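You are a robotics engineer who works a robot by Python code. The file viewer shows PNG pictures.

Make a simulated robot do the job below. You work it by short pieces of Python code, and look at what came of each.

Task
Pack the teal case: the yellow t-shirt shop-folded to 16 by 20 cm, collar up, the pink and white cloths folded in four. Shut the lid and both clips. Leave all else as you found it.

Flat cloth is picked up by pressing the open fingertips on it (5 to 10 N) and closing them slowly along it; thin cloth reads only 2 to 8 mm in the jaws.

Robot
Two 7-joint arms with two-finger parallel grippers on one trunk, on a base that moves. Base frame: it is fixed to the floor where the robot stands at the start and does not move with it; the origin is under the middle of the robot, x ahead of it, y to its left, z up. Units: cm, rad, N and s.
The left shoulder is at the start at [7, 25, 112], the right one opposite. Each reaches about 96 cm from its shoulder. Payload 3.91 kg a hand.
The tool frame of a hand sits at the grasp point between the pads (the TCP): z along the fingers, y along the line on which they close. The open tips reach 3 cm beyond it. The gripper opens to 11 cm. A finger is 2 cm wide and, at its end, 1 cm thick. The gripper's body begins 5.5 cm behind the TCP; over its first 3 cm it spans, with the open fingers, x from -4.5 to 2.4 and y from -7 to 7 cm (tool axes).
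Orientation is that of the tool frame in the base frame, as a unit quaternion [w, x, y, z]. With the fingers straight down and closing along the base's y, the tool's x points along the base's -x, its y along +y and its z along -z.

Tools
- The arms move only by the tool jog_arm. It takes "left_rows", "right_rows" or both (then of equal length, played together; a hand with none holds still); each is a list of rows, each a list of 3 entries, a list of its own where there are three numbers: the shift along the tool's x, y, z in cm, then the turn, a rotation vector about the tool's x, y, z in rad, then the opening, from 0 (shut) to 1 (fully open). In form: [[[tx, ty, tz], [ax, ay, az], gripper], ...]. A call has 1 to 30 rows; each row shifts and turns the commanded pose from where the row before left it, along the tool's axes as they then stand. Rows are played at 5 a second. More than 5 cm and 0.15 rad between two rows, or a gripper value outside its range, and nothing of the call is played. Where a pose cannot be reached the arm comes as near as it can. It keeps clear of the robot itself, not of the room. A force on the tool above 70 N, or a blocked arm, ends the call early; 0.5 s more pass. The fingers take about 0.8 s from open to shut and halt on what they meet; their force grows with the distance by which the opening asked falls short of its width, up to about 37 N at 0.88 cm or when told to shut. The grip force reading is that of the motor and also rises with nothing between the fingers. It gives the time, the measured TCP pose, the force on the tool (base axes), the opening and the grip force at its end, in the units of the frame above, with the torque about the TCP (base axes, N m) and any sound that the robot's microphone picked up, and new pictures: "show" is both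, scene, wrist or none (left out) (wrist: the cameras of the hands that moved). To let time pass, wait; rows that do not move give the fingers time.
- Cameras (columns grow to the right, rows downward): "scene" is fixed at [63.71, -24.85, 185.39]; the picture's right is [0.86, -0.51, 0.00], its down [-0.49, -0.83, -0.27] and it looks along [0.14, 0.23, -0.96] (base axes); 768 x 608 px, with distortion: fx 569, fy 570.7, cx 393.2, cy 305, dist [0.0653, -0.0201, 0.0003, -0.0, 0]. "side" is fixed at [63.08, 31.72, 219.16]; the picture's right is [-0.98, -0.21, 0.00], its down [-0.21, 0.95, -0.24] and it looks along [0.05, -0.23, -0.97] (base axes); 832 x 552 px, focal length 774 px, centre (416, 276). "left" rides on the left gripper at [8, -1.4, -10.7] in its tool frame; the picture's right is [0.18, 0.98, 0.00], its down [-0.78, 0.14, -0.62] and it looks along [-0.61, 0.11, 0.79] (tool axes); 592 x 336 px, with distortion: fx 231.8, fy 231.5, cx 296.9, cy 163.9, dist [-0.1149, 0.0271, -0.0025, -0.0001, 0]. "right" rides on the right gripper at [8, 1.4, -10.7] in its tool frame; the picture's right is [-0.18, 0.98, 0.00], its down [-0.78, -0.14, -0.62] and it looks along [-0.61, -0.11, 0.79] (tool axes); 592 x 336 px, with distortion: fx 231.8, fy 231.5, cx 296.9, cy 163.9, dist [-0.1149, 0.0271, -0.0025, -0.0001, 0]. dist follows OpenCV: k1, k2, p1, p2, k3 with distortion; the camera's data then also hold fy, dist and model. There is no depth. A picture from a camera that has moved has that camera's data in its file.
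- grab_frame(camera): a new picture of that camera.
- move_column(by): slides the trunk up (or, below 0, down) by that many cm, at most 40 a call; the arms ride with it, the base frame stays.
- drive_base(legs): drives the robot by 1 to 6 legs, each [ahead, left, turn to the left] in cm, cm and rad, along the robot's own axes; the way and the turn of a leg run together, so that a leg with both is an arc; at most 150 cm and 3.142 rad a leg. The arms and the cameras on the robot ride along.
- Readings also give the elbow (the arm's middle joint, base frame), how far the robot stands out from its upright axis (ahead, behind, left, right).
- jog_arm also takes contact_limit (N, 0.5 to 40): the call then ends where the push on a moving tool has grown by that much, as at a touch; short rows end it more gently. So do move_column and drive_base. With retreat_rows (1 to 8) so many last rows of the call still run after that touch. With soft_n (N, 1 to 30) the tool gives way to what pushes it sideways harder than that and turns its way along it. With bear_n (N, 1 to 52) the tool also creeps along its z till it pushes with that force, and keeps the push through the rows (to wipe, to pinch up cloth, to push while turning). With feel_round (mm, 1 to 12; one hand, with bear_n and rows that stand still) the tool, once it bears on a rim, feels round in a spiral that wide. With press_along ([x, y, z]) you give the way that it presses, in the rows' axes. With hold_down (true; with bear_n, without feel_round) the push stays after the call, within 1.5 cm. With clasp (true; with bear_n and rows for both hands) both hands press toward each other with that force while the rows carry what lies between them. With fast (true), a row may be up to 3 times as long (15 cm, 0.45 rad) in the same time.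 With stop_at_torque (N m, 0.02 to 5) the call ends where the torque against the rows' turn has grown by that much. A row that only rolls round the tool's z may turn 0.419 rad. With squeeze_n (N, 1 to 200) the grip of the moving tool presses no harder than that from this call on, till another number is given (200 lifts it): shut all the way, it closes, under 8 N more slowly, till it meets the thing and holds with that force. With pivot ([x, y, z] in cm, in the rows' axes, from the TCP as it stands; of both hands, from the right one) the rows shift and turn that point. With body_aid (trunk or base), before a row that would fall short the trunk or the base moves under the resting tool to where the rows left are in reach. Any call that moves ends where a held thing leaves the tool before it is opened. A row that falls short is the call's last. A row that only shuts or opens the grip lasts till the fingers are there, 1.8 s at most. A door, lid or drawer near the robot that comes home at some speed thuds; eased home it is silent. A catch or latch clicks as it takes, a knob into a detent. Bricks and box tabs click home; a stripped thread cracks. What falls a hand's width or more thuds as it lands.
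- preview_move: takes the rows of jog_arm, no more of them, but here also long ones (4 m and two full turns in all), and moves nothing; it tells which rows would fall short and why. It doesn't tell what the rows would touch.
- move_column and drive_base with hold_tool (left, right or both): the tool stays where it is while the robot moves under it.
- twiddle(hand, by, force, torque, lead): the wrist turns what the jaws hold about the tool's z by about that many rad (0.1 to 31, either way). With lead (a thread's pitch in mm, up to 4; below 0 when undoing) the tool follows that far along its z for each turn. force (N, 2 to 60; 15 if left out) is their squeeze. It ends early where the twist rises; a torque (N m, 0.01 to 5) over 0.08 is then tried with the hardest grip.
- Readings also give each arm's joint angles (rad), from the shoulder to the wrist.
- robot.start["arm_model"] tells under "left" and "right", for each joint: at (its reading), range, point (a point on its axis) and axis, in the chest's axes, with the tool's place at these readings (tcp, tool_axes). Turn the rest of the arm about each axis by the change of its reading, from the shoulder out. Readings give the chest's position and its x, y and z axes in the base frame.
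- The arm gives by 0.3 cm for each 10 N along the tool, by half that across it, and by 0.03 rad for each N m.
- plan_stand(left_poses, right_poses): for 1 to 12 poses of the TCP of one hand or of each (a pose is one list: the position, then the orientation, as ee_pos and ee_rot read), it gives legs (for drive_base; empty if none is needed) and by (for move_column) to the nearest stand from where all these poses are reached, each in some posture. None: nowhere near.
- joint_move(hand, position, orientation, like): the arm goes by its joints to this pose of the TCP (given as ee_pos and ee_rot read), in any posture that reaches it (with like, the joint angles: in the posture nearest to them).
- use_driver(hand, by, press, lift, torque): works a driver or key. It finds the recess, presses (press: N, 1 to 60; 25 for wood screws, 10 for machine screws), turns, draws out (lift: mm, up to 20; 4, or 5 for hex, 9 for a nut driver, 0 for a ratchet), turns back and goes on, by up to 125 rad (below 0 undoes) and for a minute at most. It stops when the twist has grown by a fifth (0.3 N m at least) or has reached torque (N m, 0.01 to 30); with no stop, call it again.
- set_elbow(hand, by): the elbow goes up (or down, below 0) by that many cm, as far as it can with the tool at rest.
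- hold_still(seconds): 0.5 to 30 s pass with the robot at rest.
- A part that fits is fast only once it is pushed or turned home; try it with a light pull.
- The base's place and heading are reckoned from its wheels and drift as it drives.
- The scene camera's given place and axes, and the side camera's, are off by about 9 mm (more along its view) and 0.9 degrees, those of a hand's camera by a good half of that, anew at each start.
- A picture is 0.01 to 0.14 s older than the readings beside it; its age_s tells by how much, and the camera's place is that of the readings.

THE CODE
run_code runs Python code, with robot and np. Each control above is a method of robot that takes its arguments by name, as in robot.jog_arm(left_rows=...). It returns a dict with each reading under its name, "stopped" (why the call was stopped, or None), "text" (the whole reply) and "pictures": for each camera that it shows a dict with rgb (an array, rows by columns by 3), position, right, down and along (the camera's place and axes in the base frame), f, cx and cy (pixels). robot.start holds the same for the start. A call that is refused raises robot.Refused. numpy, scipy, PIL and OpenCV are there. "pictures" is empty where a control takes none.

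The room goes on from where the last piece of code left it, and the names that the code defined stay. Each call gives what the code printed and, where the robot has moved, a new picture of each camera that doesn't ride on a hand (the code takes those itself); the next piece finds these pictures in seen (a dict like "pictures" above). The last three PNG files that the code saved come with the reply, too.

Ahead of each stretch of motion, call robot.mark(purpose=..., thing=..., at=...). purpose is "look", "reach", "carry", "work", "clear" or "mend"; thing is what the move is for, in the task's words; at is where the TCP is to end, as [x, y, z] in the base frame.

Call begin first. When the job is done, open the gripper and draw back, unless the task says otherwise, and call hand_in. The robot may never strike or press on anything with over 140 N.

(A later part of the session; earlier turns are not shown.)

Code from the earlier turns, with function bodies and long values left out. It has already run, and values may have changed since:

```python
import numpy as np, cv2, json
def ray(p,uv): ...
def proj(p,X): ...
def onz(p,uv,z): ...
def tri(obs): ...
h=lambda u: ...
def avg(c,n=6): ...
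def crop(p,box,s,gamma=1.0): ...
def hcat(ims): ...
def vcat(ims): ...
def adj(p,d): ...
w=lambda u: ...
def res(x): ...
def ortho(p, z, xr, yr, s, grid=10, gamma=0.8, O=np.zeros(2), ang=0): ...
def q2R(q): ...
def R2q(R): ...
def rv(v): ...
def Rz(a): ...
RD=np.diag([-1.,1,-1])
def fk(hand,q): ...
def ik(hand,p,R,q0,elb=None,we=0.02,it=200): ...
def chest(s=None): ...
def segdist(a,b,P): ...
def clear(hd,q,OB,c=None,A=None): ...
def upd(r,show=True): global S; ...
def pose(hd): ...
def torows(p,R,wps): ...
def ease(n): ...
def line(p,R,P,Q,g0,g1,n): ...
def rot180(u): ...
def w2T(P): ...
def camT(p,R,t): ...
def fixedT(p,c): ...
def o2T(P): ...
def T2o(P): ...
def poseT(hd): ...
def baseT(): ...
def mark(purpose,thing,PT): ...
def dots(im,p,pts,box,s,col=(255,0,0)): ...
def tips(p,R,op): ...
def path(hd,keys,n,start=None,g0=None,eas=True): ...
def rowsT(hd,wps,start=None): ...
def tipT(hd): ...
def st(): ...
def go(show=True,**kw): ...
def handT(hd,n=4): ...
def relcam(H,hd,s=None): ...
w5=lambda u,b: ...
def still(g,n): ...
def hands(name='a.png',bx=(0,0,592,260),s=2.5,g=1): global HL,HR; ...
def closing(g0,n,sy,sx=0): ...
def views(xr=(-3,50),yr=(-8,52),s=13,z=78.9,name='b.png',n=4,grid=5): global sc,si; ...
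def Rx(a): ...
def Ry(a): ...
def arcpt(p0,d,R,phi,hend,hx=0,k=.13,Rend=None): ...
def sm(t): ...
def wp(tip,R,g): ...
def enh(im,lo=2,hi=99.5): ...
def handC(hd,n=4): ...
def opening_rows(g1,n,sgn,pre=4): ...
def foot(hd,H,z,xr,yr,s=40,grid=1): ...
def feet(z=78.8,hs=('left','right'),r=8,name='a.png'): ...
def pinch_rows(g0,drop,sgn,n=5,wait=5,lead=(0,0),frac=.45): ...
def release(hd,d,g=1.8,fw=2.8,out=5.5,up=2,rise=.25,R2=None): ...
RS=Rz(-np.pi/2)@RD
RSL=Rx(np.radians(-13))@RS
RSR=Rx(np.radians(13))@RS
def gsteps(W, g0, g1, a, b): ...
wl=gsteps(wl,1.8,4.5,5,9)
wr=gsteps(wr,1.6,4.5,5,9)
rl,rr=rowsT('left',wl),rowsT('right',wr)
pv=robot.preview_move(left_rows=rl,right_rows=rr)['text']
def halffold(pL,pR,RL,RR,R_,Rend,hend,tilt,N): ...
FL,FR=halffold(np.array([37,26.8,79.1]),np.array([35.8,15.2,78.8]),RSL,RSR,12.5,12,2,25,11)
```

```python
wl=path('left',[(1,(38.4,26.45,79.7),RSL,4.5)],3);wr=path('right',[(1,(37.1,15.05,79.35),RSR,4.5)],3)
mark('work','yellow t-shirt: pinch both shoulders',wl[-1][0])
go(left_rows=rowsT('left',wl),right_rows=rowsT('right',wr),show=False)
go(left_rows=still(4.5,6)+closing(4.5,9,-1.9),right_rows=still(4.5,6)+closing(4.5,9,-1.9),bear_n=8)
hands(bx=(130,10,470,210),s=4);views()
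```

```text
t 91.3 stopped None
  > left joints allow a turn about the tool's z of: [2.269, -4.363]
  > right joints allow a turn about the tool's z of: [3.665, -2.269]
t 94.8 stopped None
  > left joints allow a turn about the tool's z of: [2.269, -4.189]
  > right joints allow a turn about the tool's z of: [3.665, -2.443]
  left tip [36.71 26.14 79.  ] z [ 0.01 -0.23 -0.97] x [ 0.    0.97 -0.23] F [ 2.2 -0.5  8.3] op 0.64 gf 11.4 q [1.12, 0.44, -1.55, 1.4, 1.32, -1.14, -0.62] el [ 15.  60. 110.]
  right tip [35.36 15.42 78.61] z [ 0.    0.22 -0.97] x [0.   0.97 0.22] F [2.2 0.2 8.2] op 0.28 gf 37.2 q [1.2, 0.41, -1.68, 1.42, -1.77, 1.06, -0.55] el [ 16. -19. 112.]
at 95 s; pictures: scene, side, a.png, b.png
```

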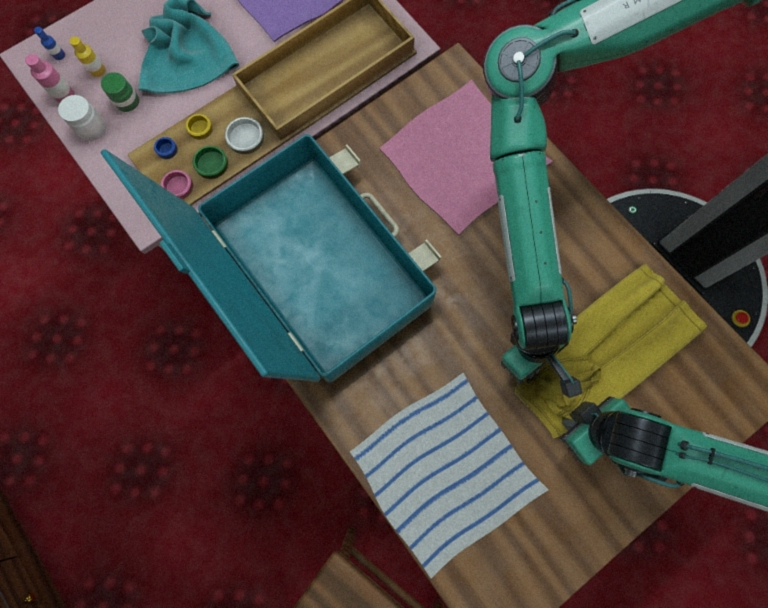

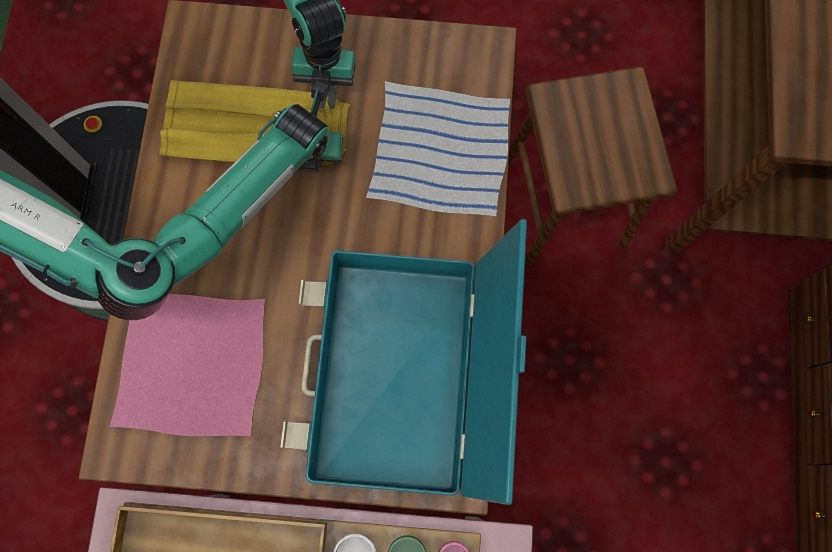

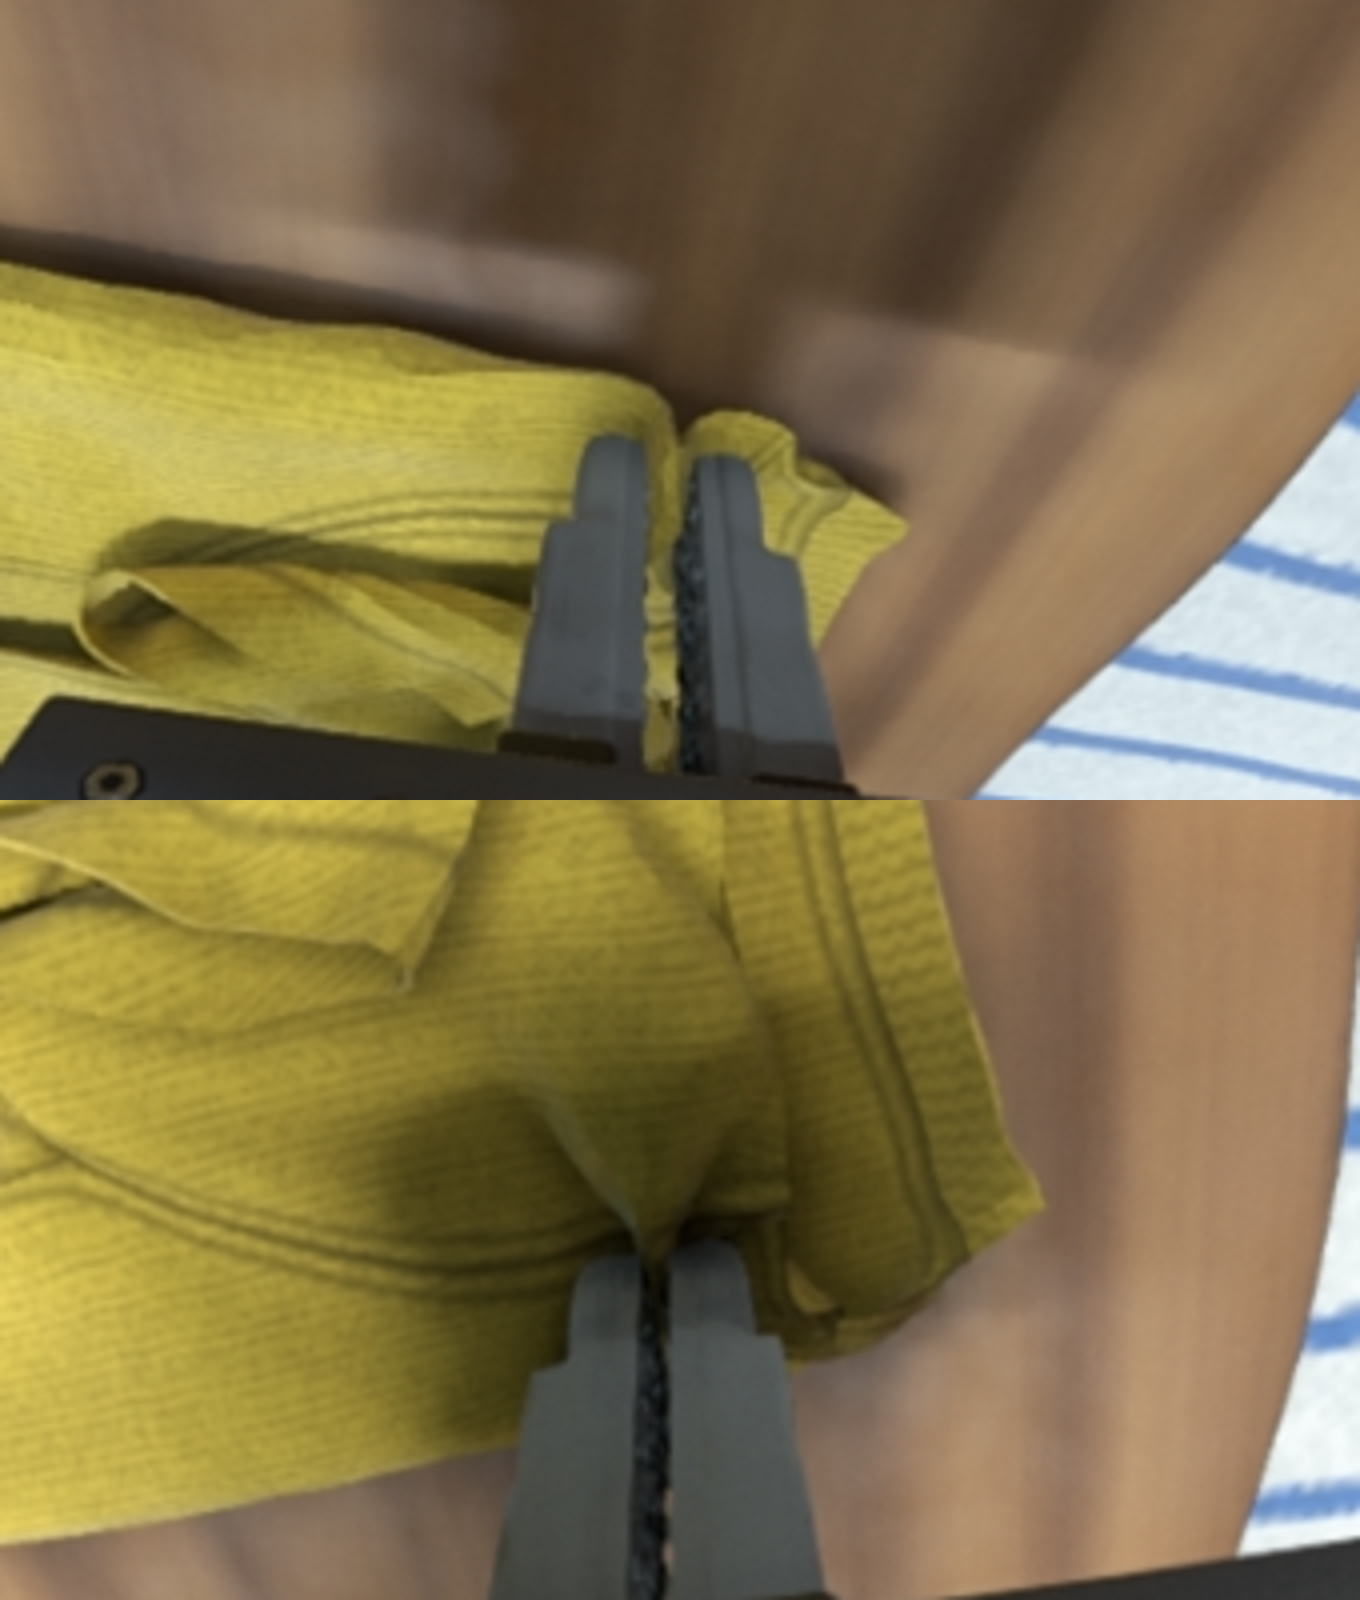

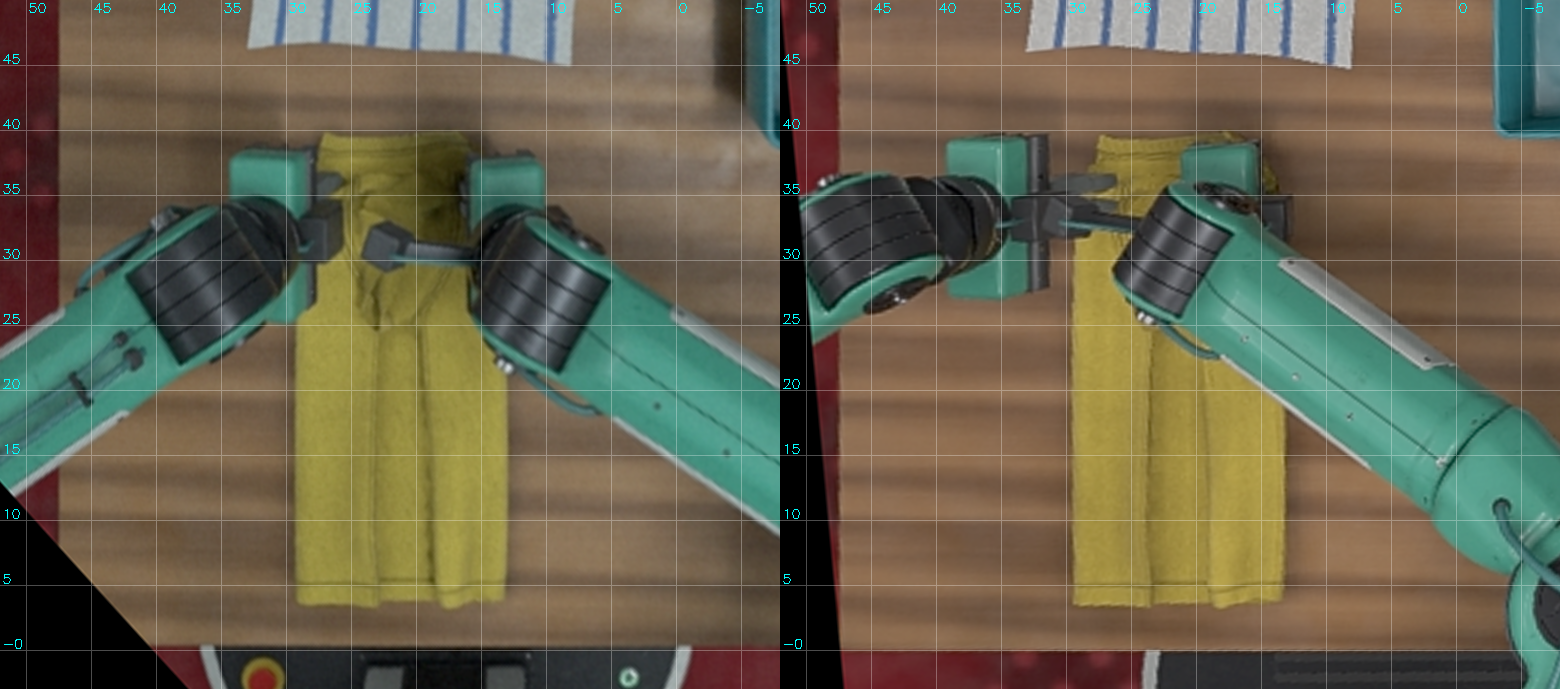

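```python
pL0,pR0=tipT('left'),tipT('right')
FL,FR=halffold(pL0,pR0,RSL,RSR,11.9,11.9,1.9,28,24)
ph=np.pi*ease(24)
FL=[(p+np.array([0,.4*sm(a/1.2),0]),R,g) for (p,R,g),a in zip(FL,ph)]
FR=[(p+np.array([0,-.4*sm(a/1.2),.1*sm(a/3)]),R,g) for (p,R,g),a in zip(FR,ph)]
rl,rr=rowsT('left',FL),rowsT('right',FR)
pv=robot.preview_move(left_rows=rl,right_rows=rr)['text'];print(pv)
if pv.startswith('every row'):
    mark('work','yellow t-shirt: fold collar end over onto the hem',FL[-1][0])
    go(left_rows=rl[:13],right_rows=rr[:13])
    hands();views()
```

```text
every row is in reach
t 98.0 stopped None
  > left joints allow a turn about the tool's z of: [3.316, -3.84]
  > right joints allow a turn about the tool's z of: [3.84, -3.491]
  left tip [22.66 26.48 89.72] z [ 0.13 -0.22 -0.97] x [ 0.03  0.98 -0.22] F [ 0.  -0.2 -0.1] op 0.62 gf 9.7 q [1.19, 0.66, -1.56, 2.08, 1.09, -1.28, -0.13] el [ 12.  68. 114.]
  right tip [21.27 15.03 89.32] z [ 0.14  0.23 -0.96] x [-0.03  0.97  0.23] F [0.3 0.7 0. ] op 0.25 gf 37.0 q [1.3, 0.61, -1.71, 2.09, -2.05, 1.2, -0.03] el [ 14. -26. 116.]
at 98 s; pictures: scene, side, a.png, b.png
```

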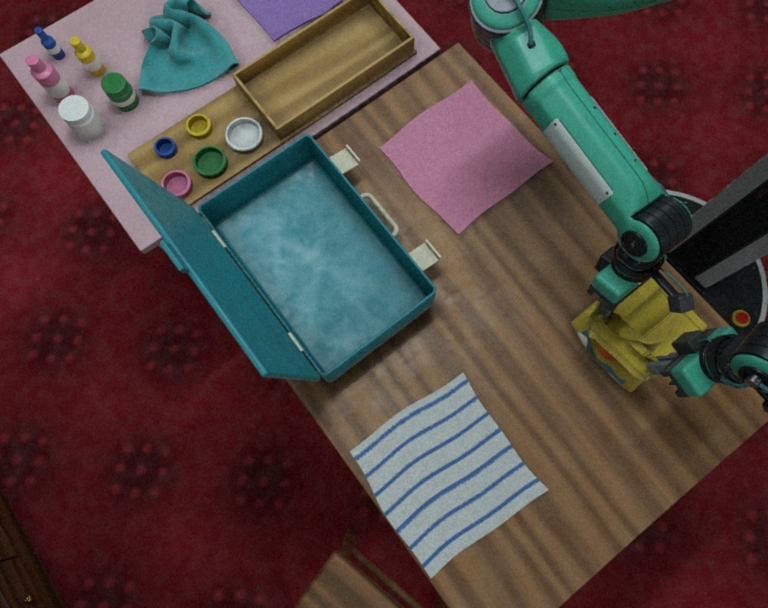

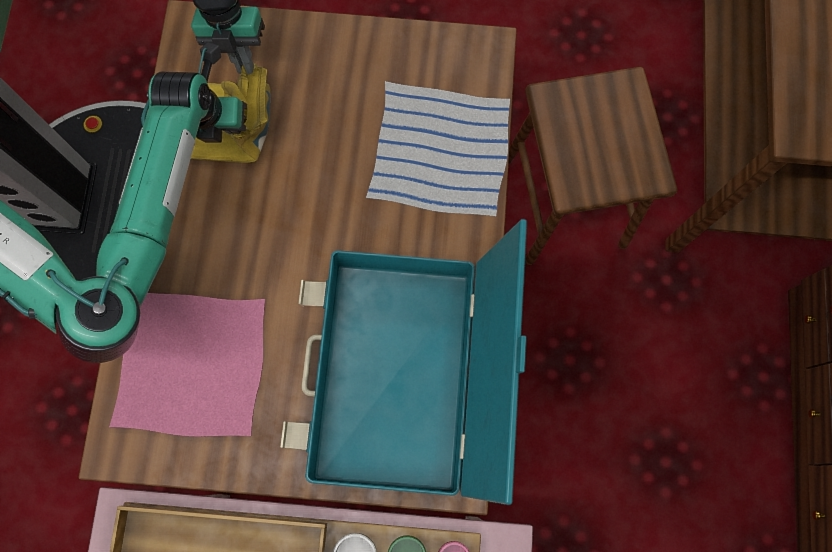

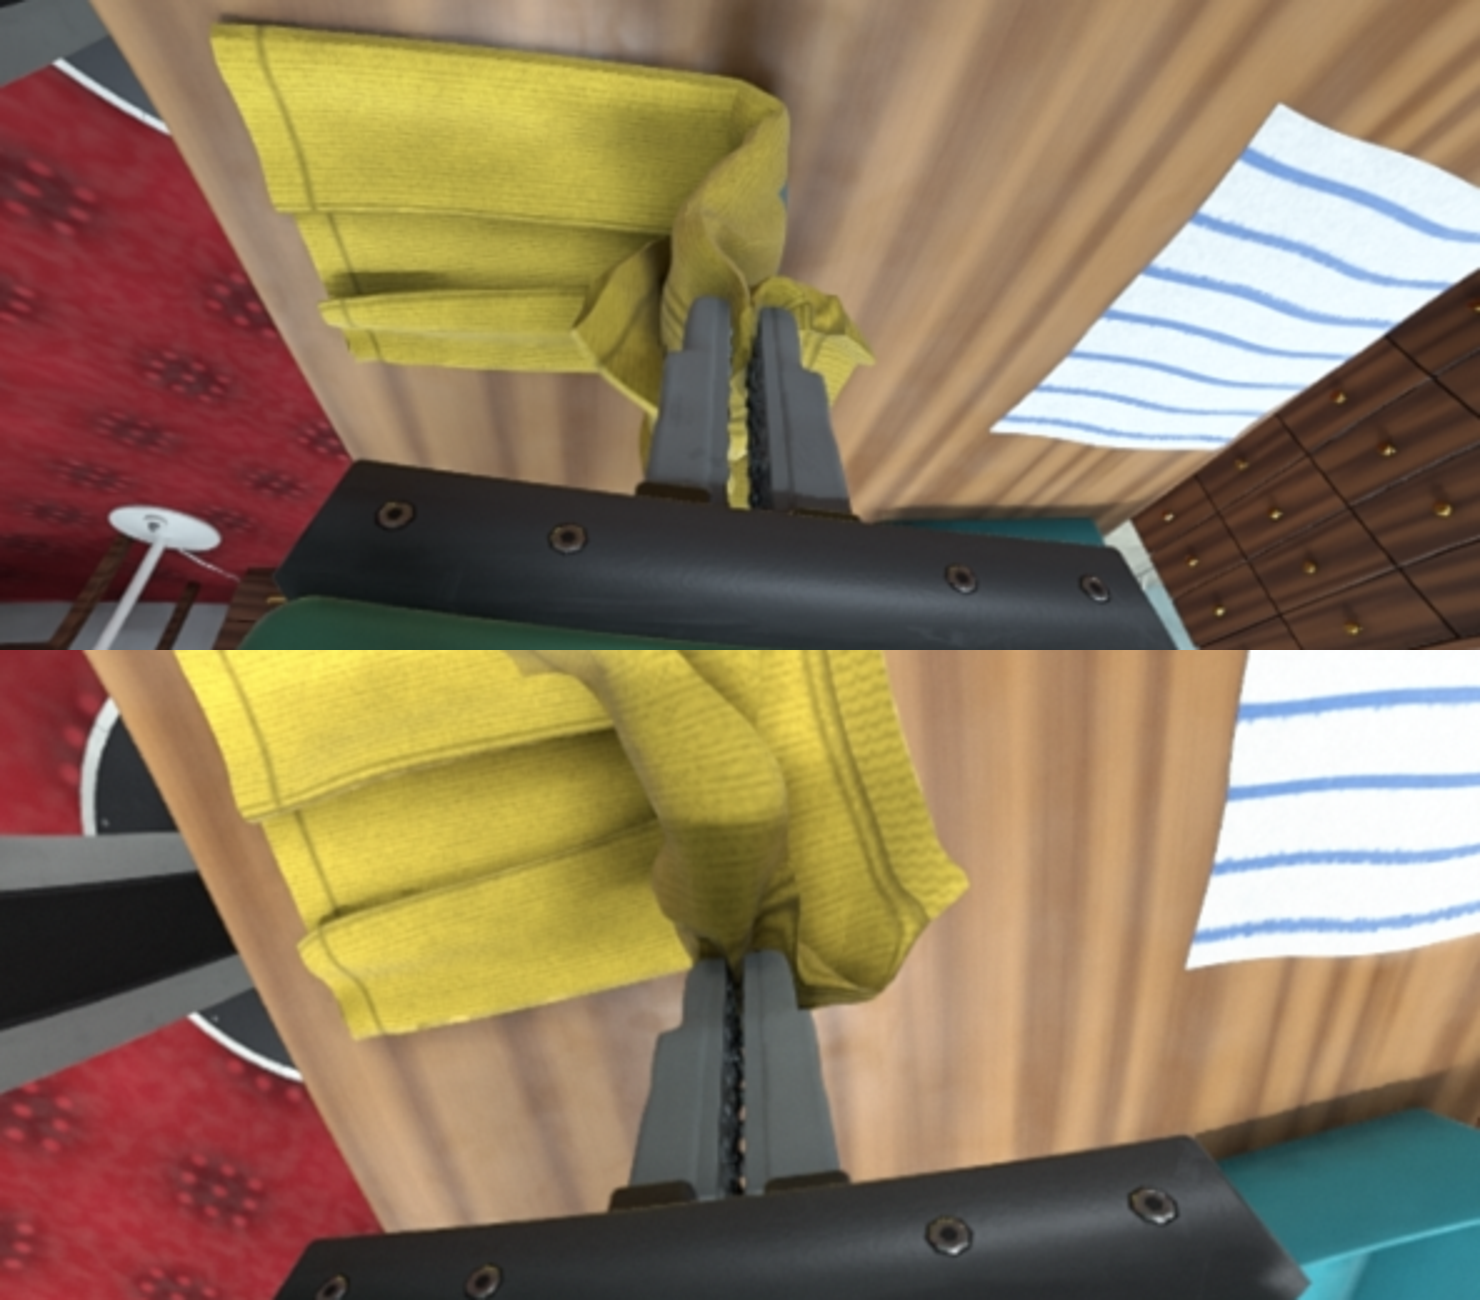

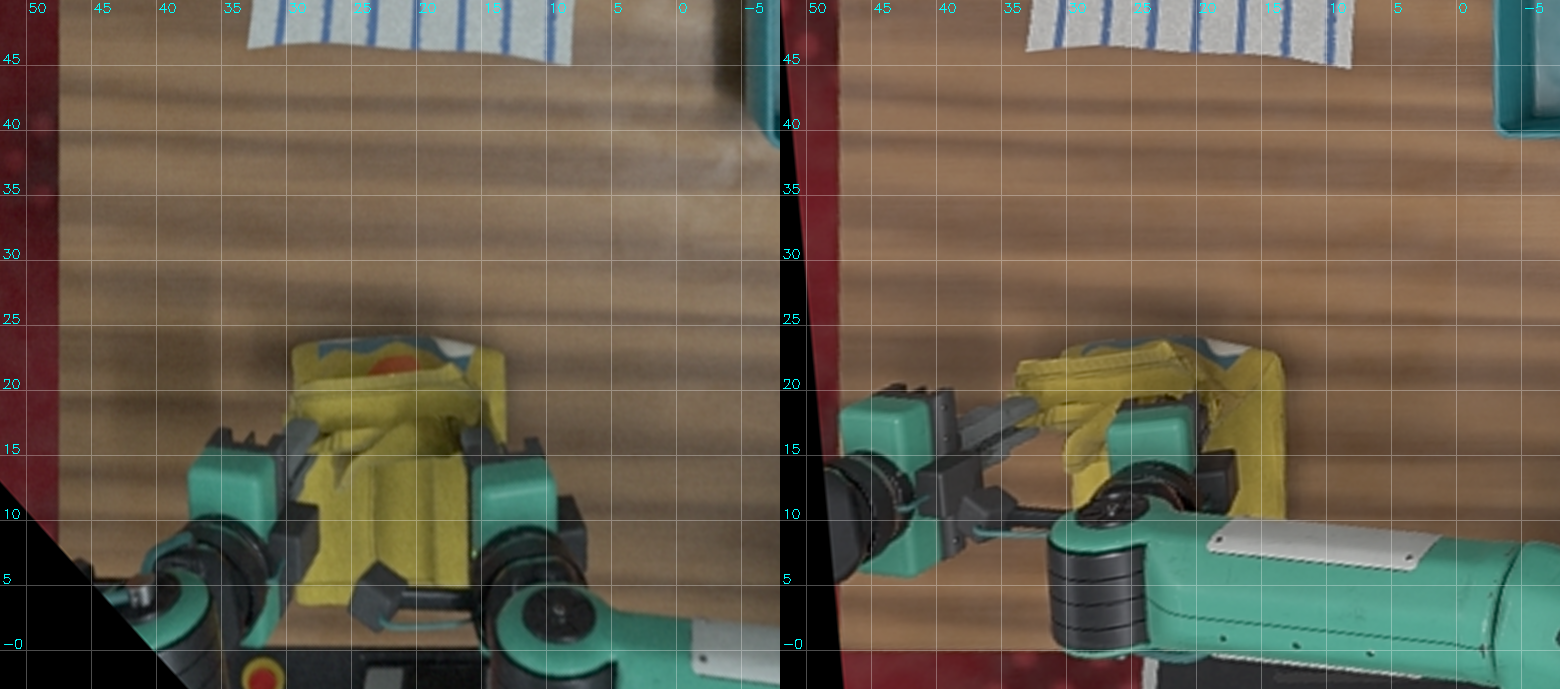

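```python
go(left_rows=rowsT('left',FL[13:]),right_rows=rowsT('right',FR[13:]))
hands();views(xr=(-5,32),yr=(2,40),s=20)
```

```text
t 101.2 stopped None
  > left joints allow a turn about the tool's z of: [4.014, -4.363]
  > right joints allow a turn about the tool's z of: [2.094, -4.014]
  left tip [12.91 26.62 80.83] z [ 0.46 -0.22 -0.86] x [ 0.11  0.97 -0.2 ] F [-0.2 -0.3  1.1] op 0.48 gf 36.6 q [0.9, 0.66, -1.81, 2.28, 0.2, -1.34, 0.2] el [  7.  68. 105.]
  right tip [11.59 15.   80.6 ] z [ 0.46  0.22 -0.86] x [-0.1   0.98  0.19] F [-0.   0.6  0.4] op 0.25 gf 37.1 q [1.58, 0.11, -2.56, 2.27, -2.86, 1.17, 1.1] el [ 21.  -9. 124.]
at 101 s; pictures: scene, side, a.png, b.png
```

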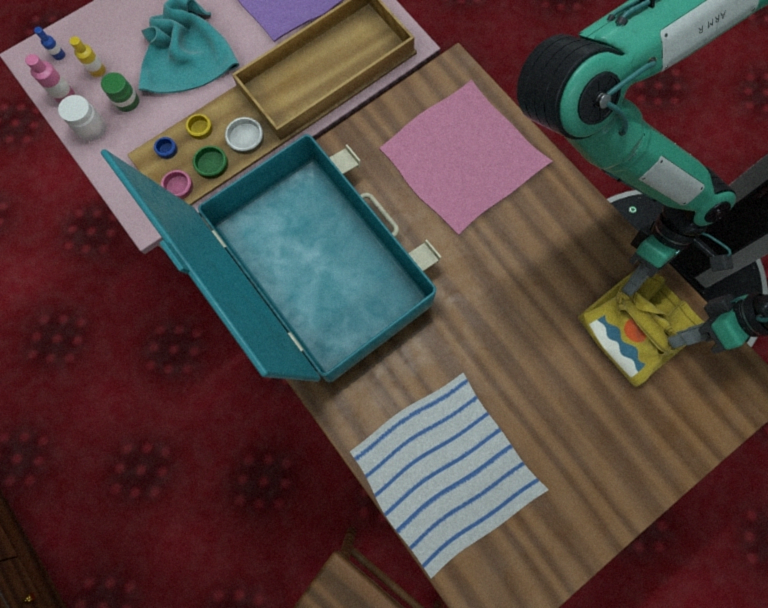

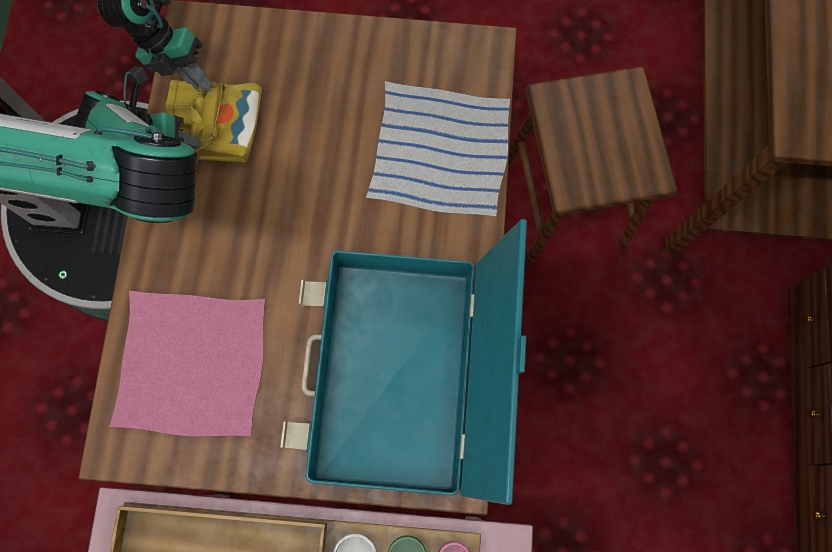

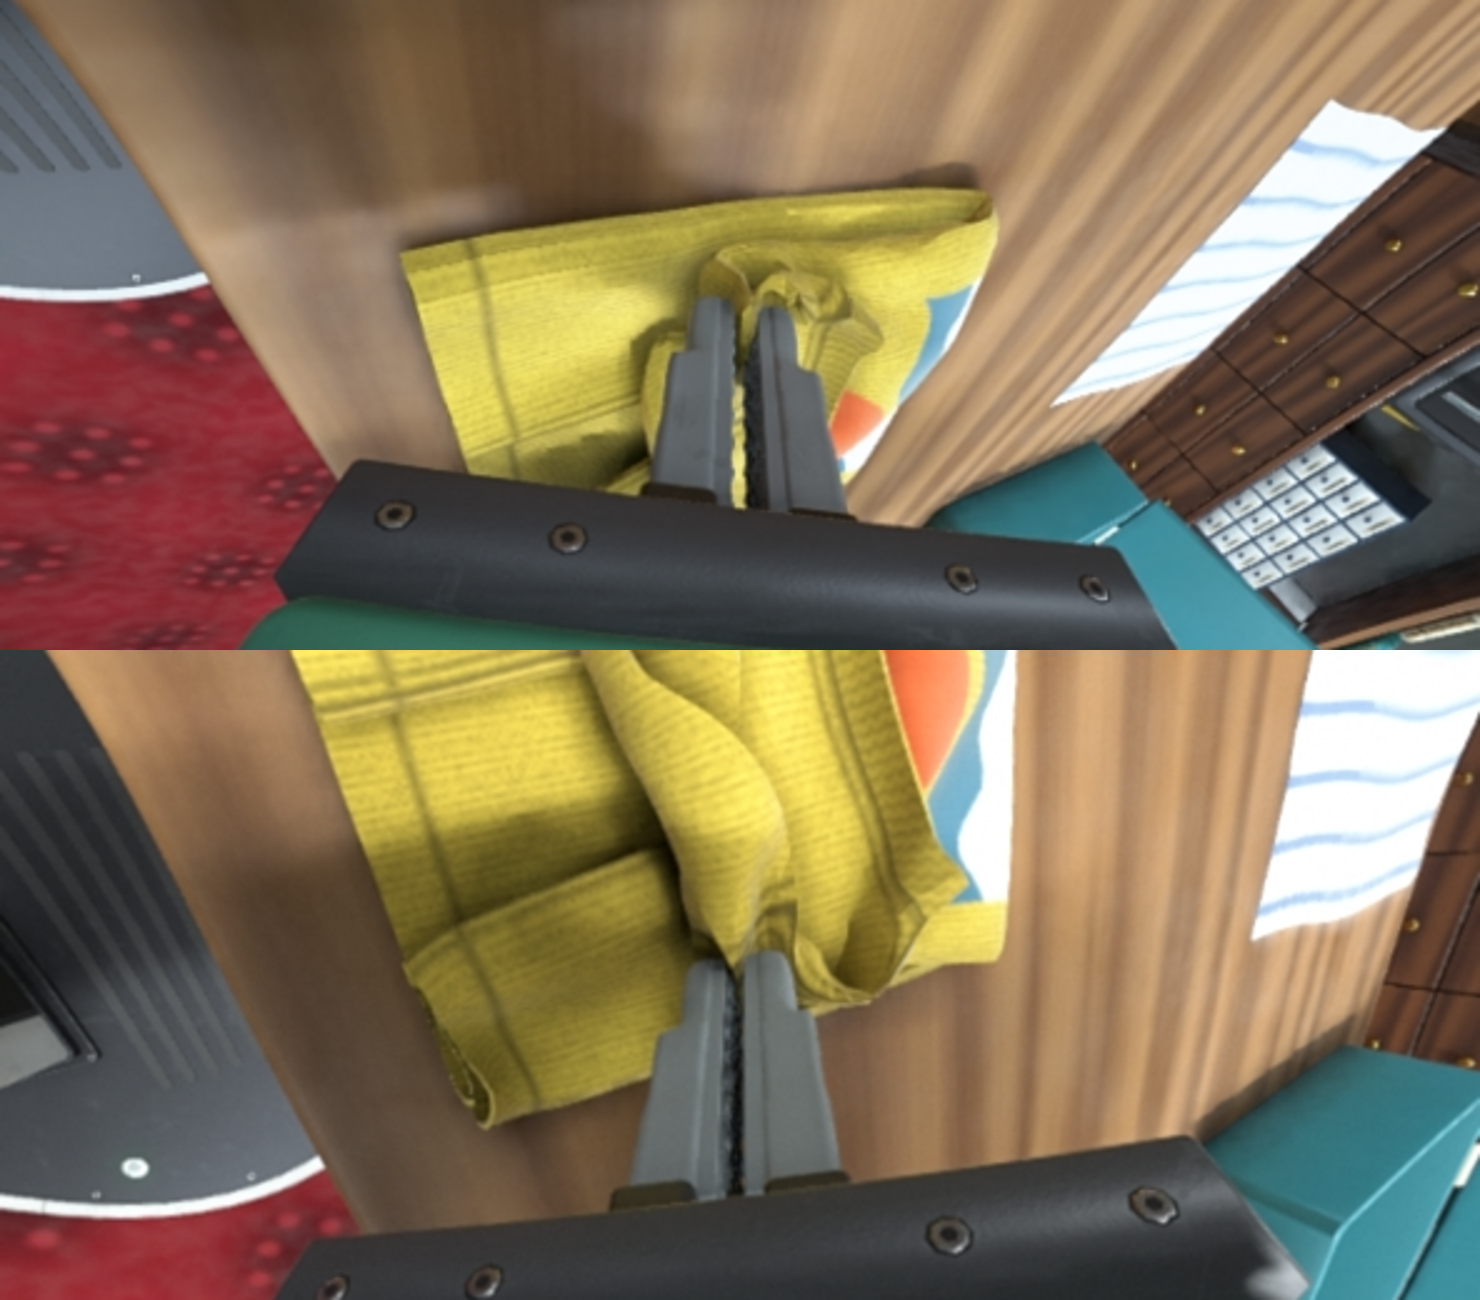

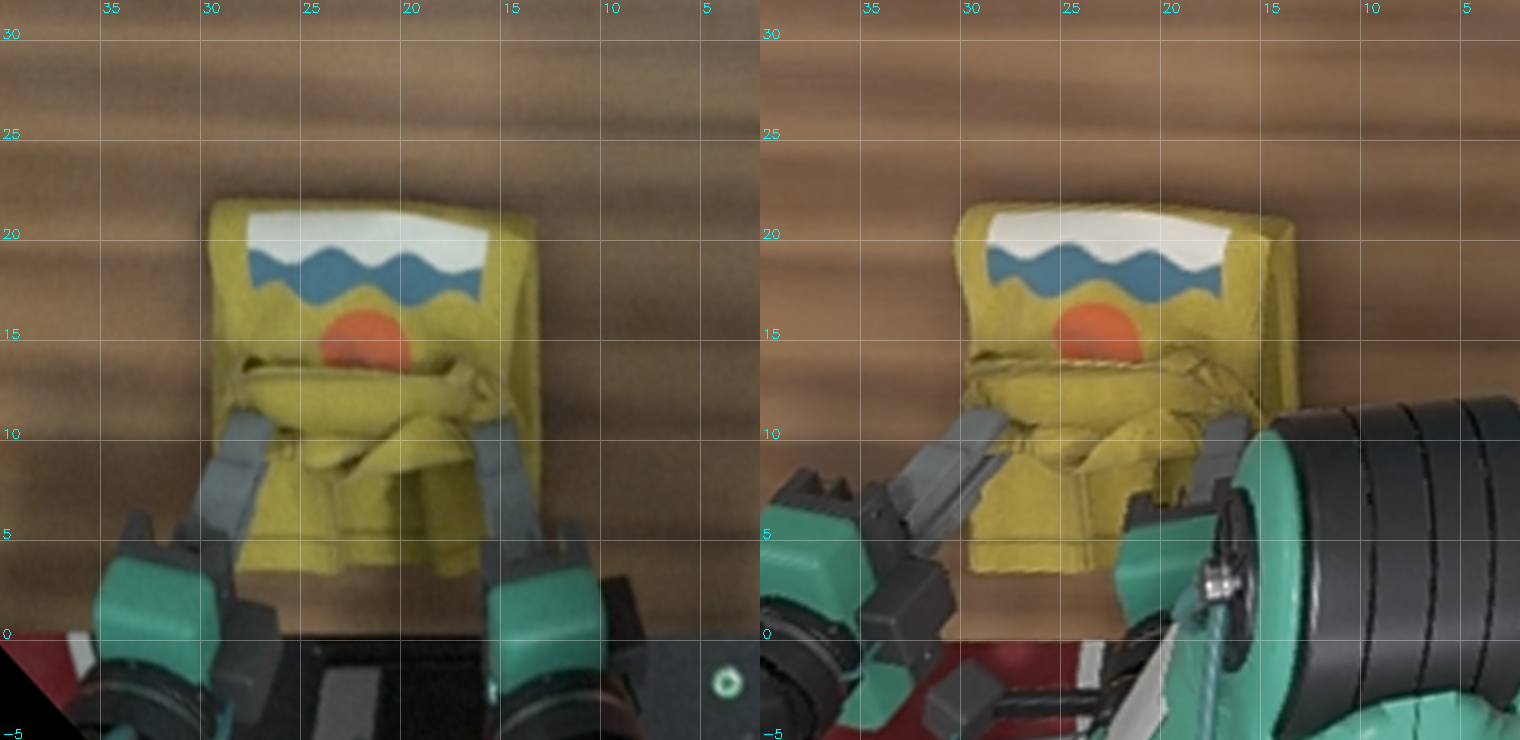

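```python
pL,pR=tipT('left'),tipT('right');RL,RR=poseT('left')[1],poseT('right')[1]
def Rt(t,R): return Ry(-np.radians(t))@R
wl=path('left',[(.2,pL+[-.2,0,.2],RL,2),(.55,pL+[-3.8,0,.3],Rt(16,RSL),2),(.75,pL+[-5.2,.3,2],Rt(8,RSL),2),(1,pL+[-4,0,6.5],Rx(np.radians(-9))@RS,2)],14,eas=False)
wr=path('right',[(.2,pR+[-.2,0,.2],RR,2),(.55,pR+[-3.8,0,.3],Rt(16,RSR),2),(.75,pR+[-5.2,-.5,2],Rt(8,RSR),2),(1,pR+[-5,-5,7],Rx(np.radians(10))@RS,2)],14,eas=False)
wl=gsteps(wl,.5,2.4,0,1);wr=gsteps(wr,.3,2.2,0,1)
rl,rr=rowsT('left',wl),rowsT('right',wr)
pv=robot.preview_move(left_rows=rl,right_rows=rr)['text'];print(pv)
if pv.startswith('every row'):
    mark('clear','yellow t-shirt: let go of the collar end',wl[-1][0])
    go(left_rows=rl,right_rows=rr)
    hands();views(xr=(-5,32),yr=(2,40),s=20)
```

```text
every row is in reach
t 110.1 stopped None
  > left joints allow a turn about the tool's z of: [3.665, -3.316]
  > right joints allow a turn about the tool's z of: [3.491, -3.665]
  left tip [ 8.94 26.56 87.2 ] z [ 0.   -0.16 -0.99] x [ 0.    0.99 -0.16] F [-0.1  0.2  0. ] op 2.38 gf 0.1 q [1.08, 0.64, -1.64, 2.31, 1.01, -1.41, 0.12] el [ 11.  67. 110.]
  right tip [ 6.55  9.95 87.48] z [ 0.01  0.17 -0.98] x [-0.    0.98  0.17] F [0.1 0.1 0.4] op 2.16 gf 0.0 q [1.57, 0.59, -2.2, 2.4, -2.14, 1.0, 0.38] el [ 16. -26. 125.]
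at 110 s; pictures: scene, side, a.png, b.png
```

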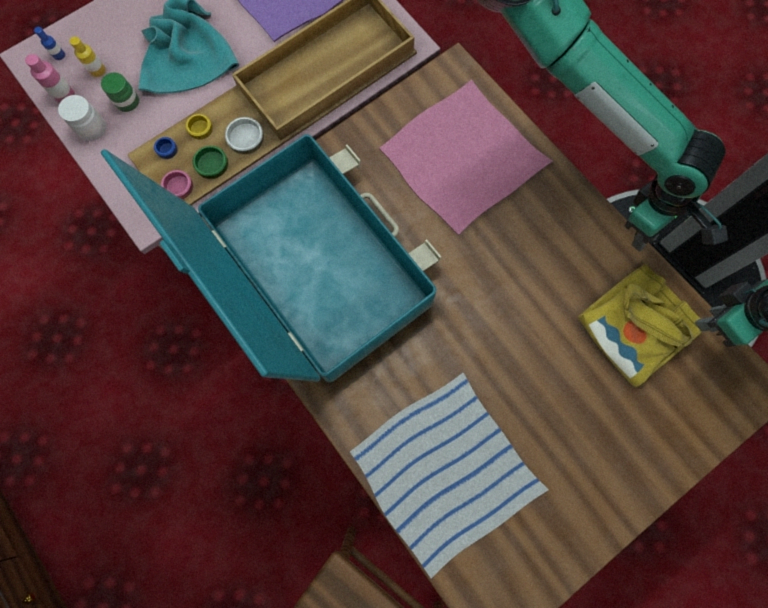

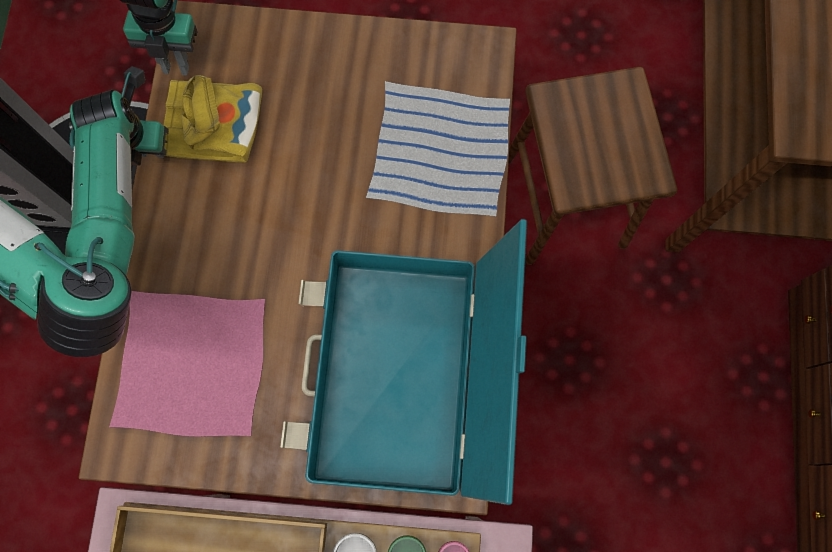

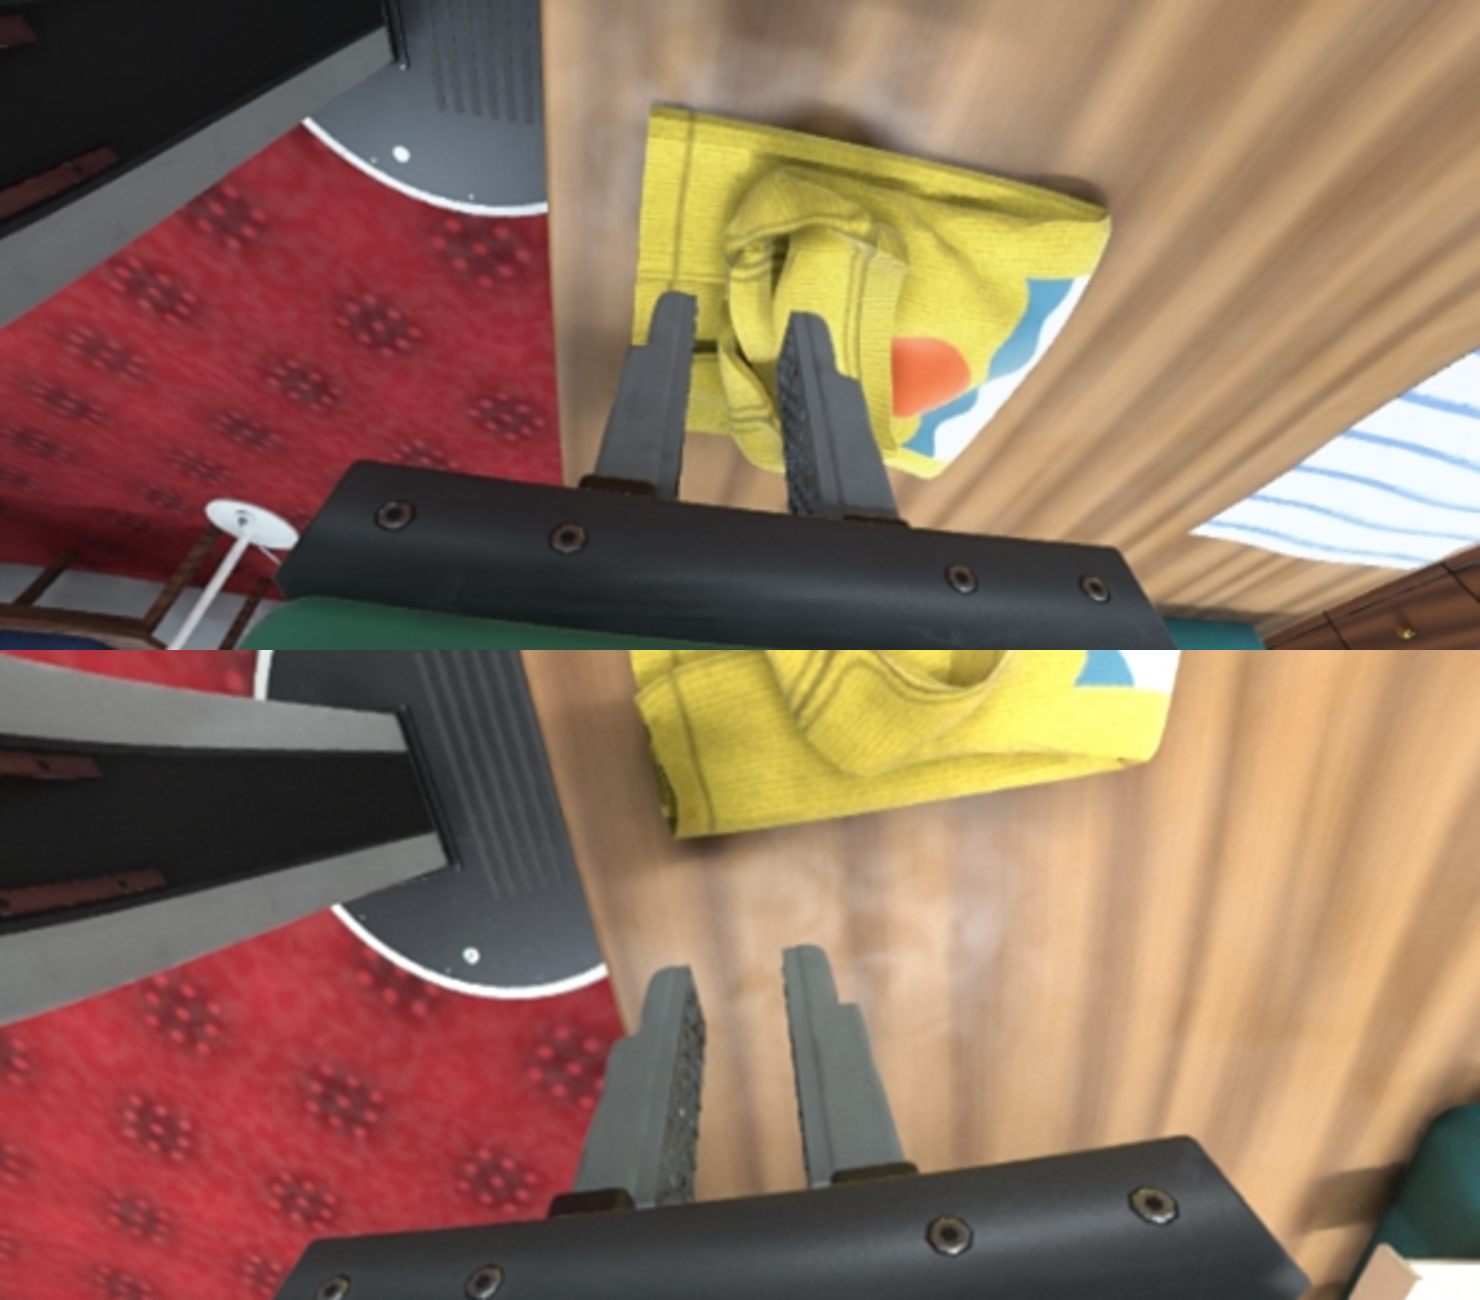

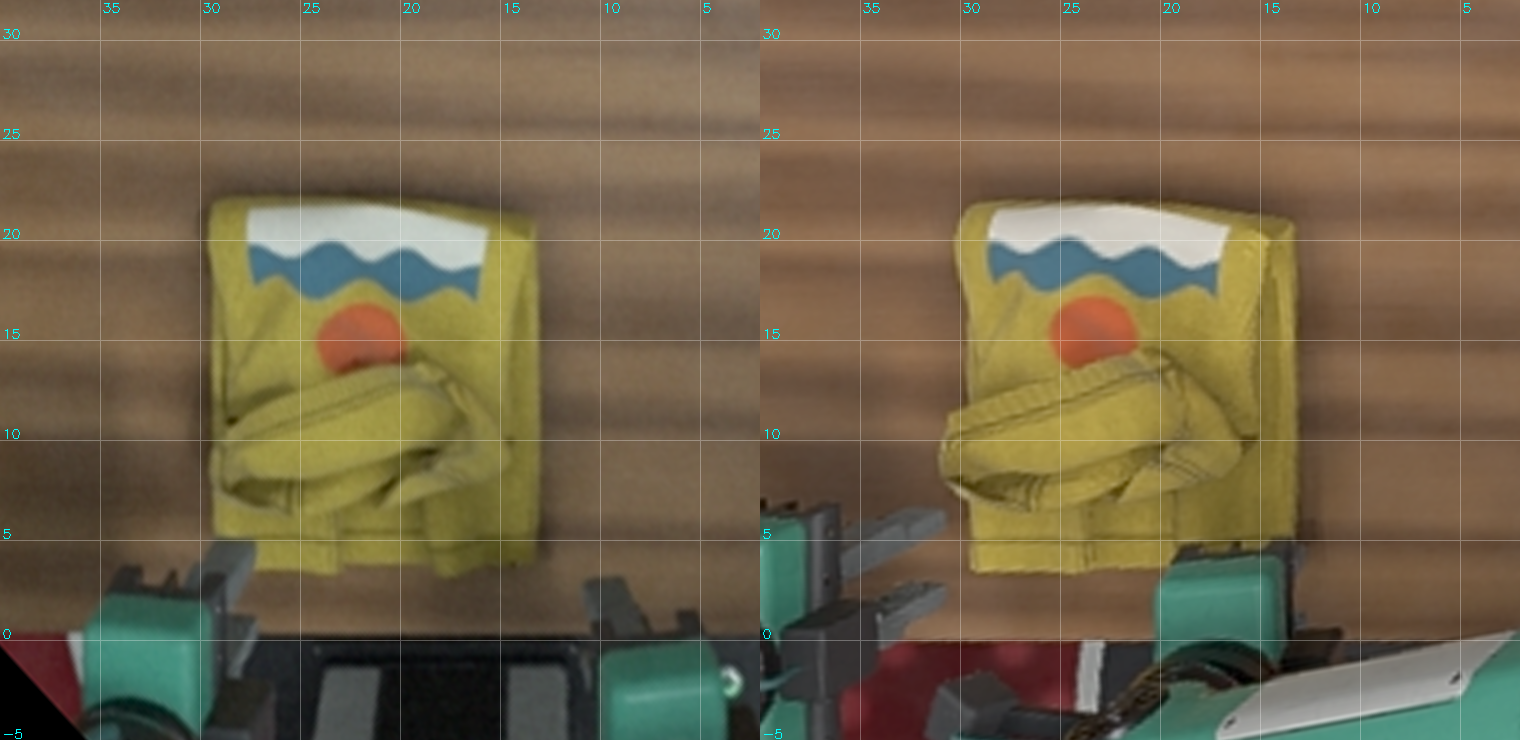

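```python
wl=path('left',[(.6,(18.5,22,86.3),Rx(np.radians(-2))@RS,4.5),(1,(20.2,20.9,82.3),RS,4.5)],11)
wr=path('right',[(1,(7,-3,92),RS,3.5)],11)
wl=gsteps(wl,2.4,4.5,1,4);wr=gsteps(wr,2.2,3.5,1,3)
rl,rr=rowsT('left',wl),rowsT('right',wr)
pv=robot.preview_move(left_rows=rl,right_rows=rr)['text'];print(pv)
if pv.startswith('every row'):
    mark('reach','yellow t-shirt: folded end',wl[-1][0])
    go(left_rows=rl,right_rows=rr)
    feet(z=80,hs=('left',),r=12);hands('c.png')
```

```text
every row is in reach
t 113.4 stopped None
  > left joints allow a turn about the tool's z of: [2.967, -3.491]
  > right joints allow a turn about the tool's z of: [3.142, -3.142]
  left tip [20.24 20.9  82.41] z [ 0.  0. -1.] x [-0.  1.  0.] F [ 0.1 -0.1  0.2] op 4.51 gf 0.0 q [1.14, 0.37, -1.66, 1.84, 1.11, -1.45, -0.05] el [ 16.  58. 110.]
  right tip [ 7.02 -3.15 92.  ] z [-0.  0. -1.] x [-0.  1.  0.] F [0.1 0.4 0.5] op 3.47 gf 0.1 q [1.66, 1.0, -2.15, 2.51, -1.96, 1.23, -0.02] el [  4. -38. 127.]
at 114 s; pictures: scene, side, a.png, c.png
```

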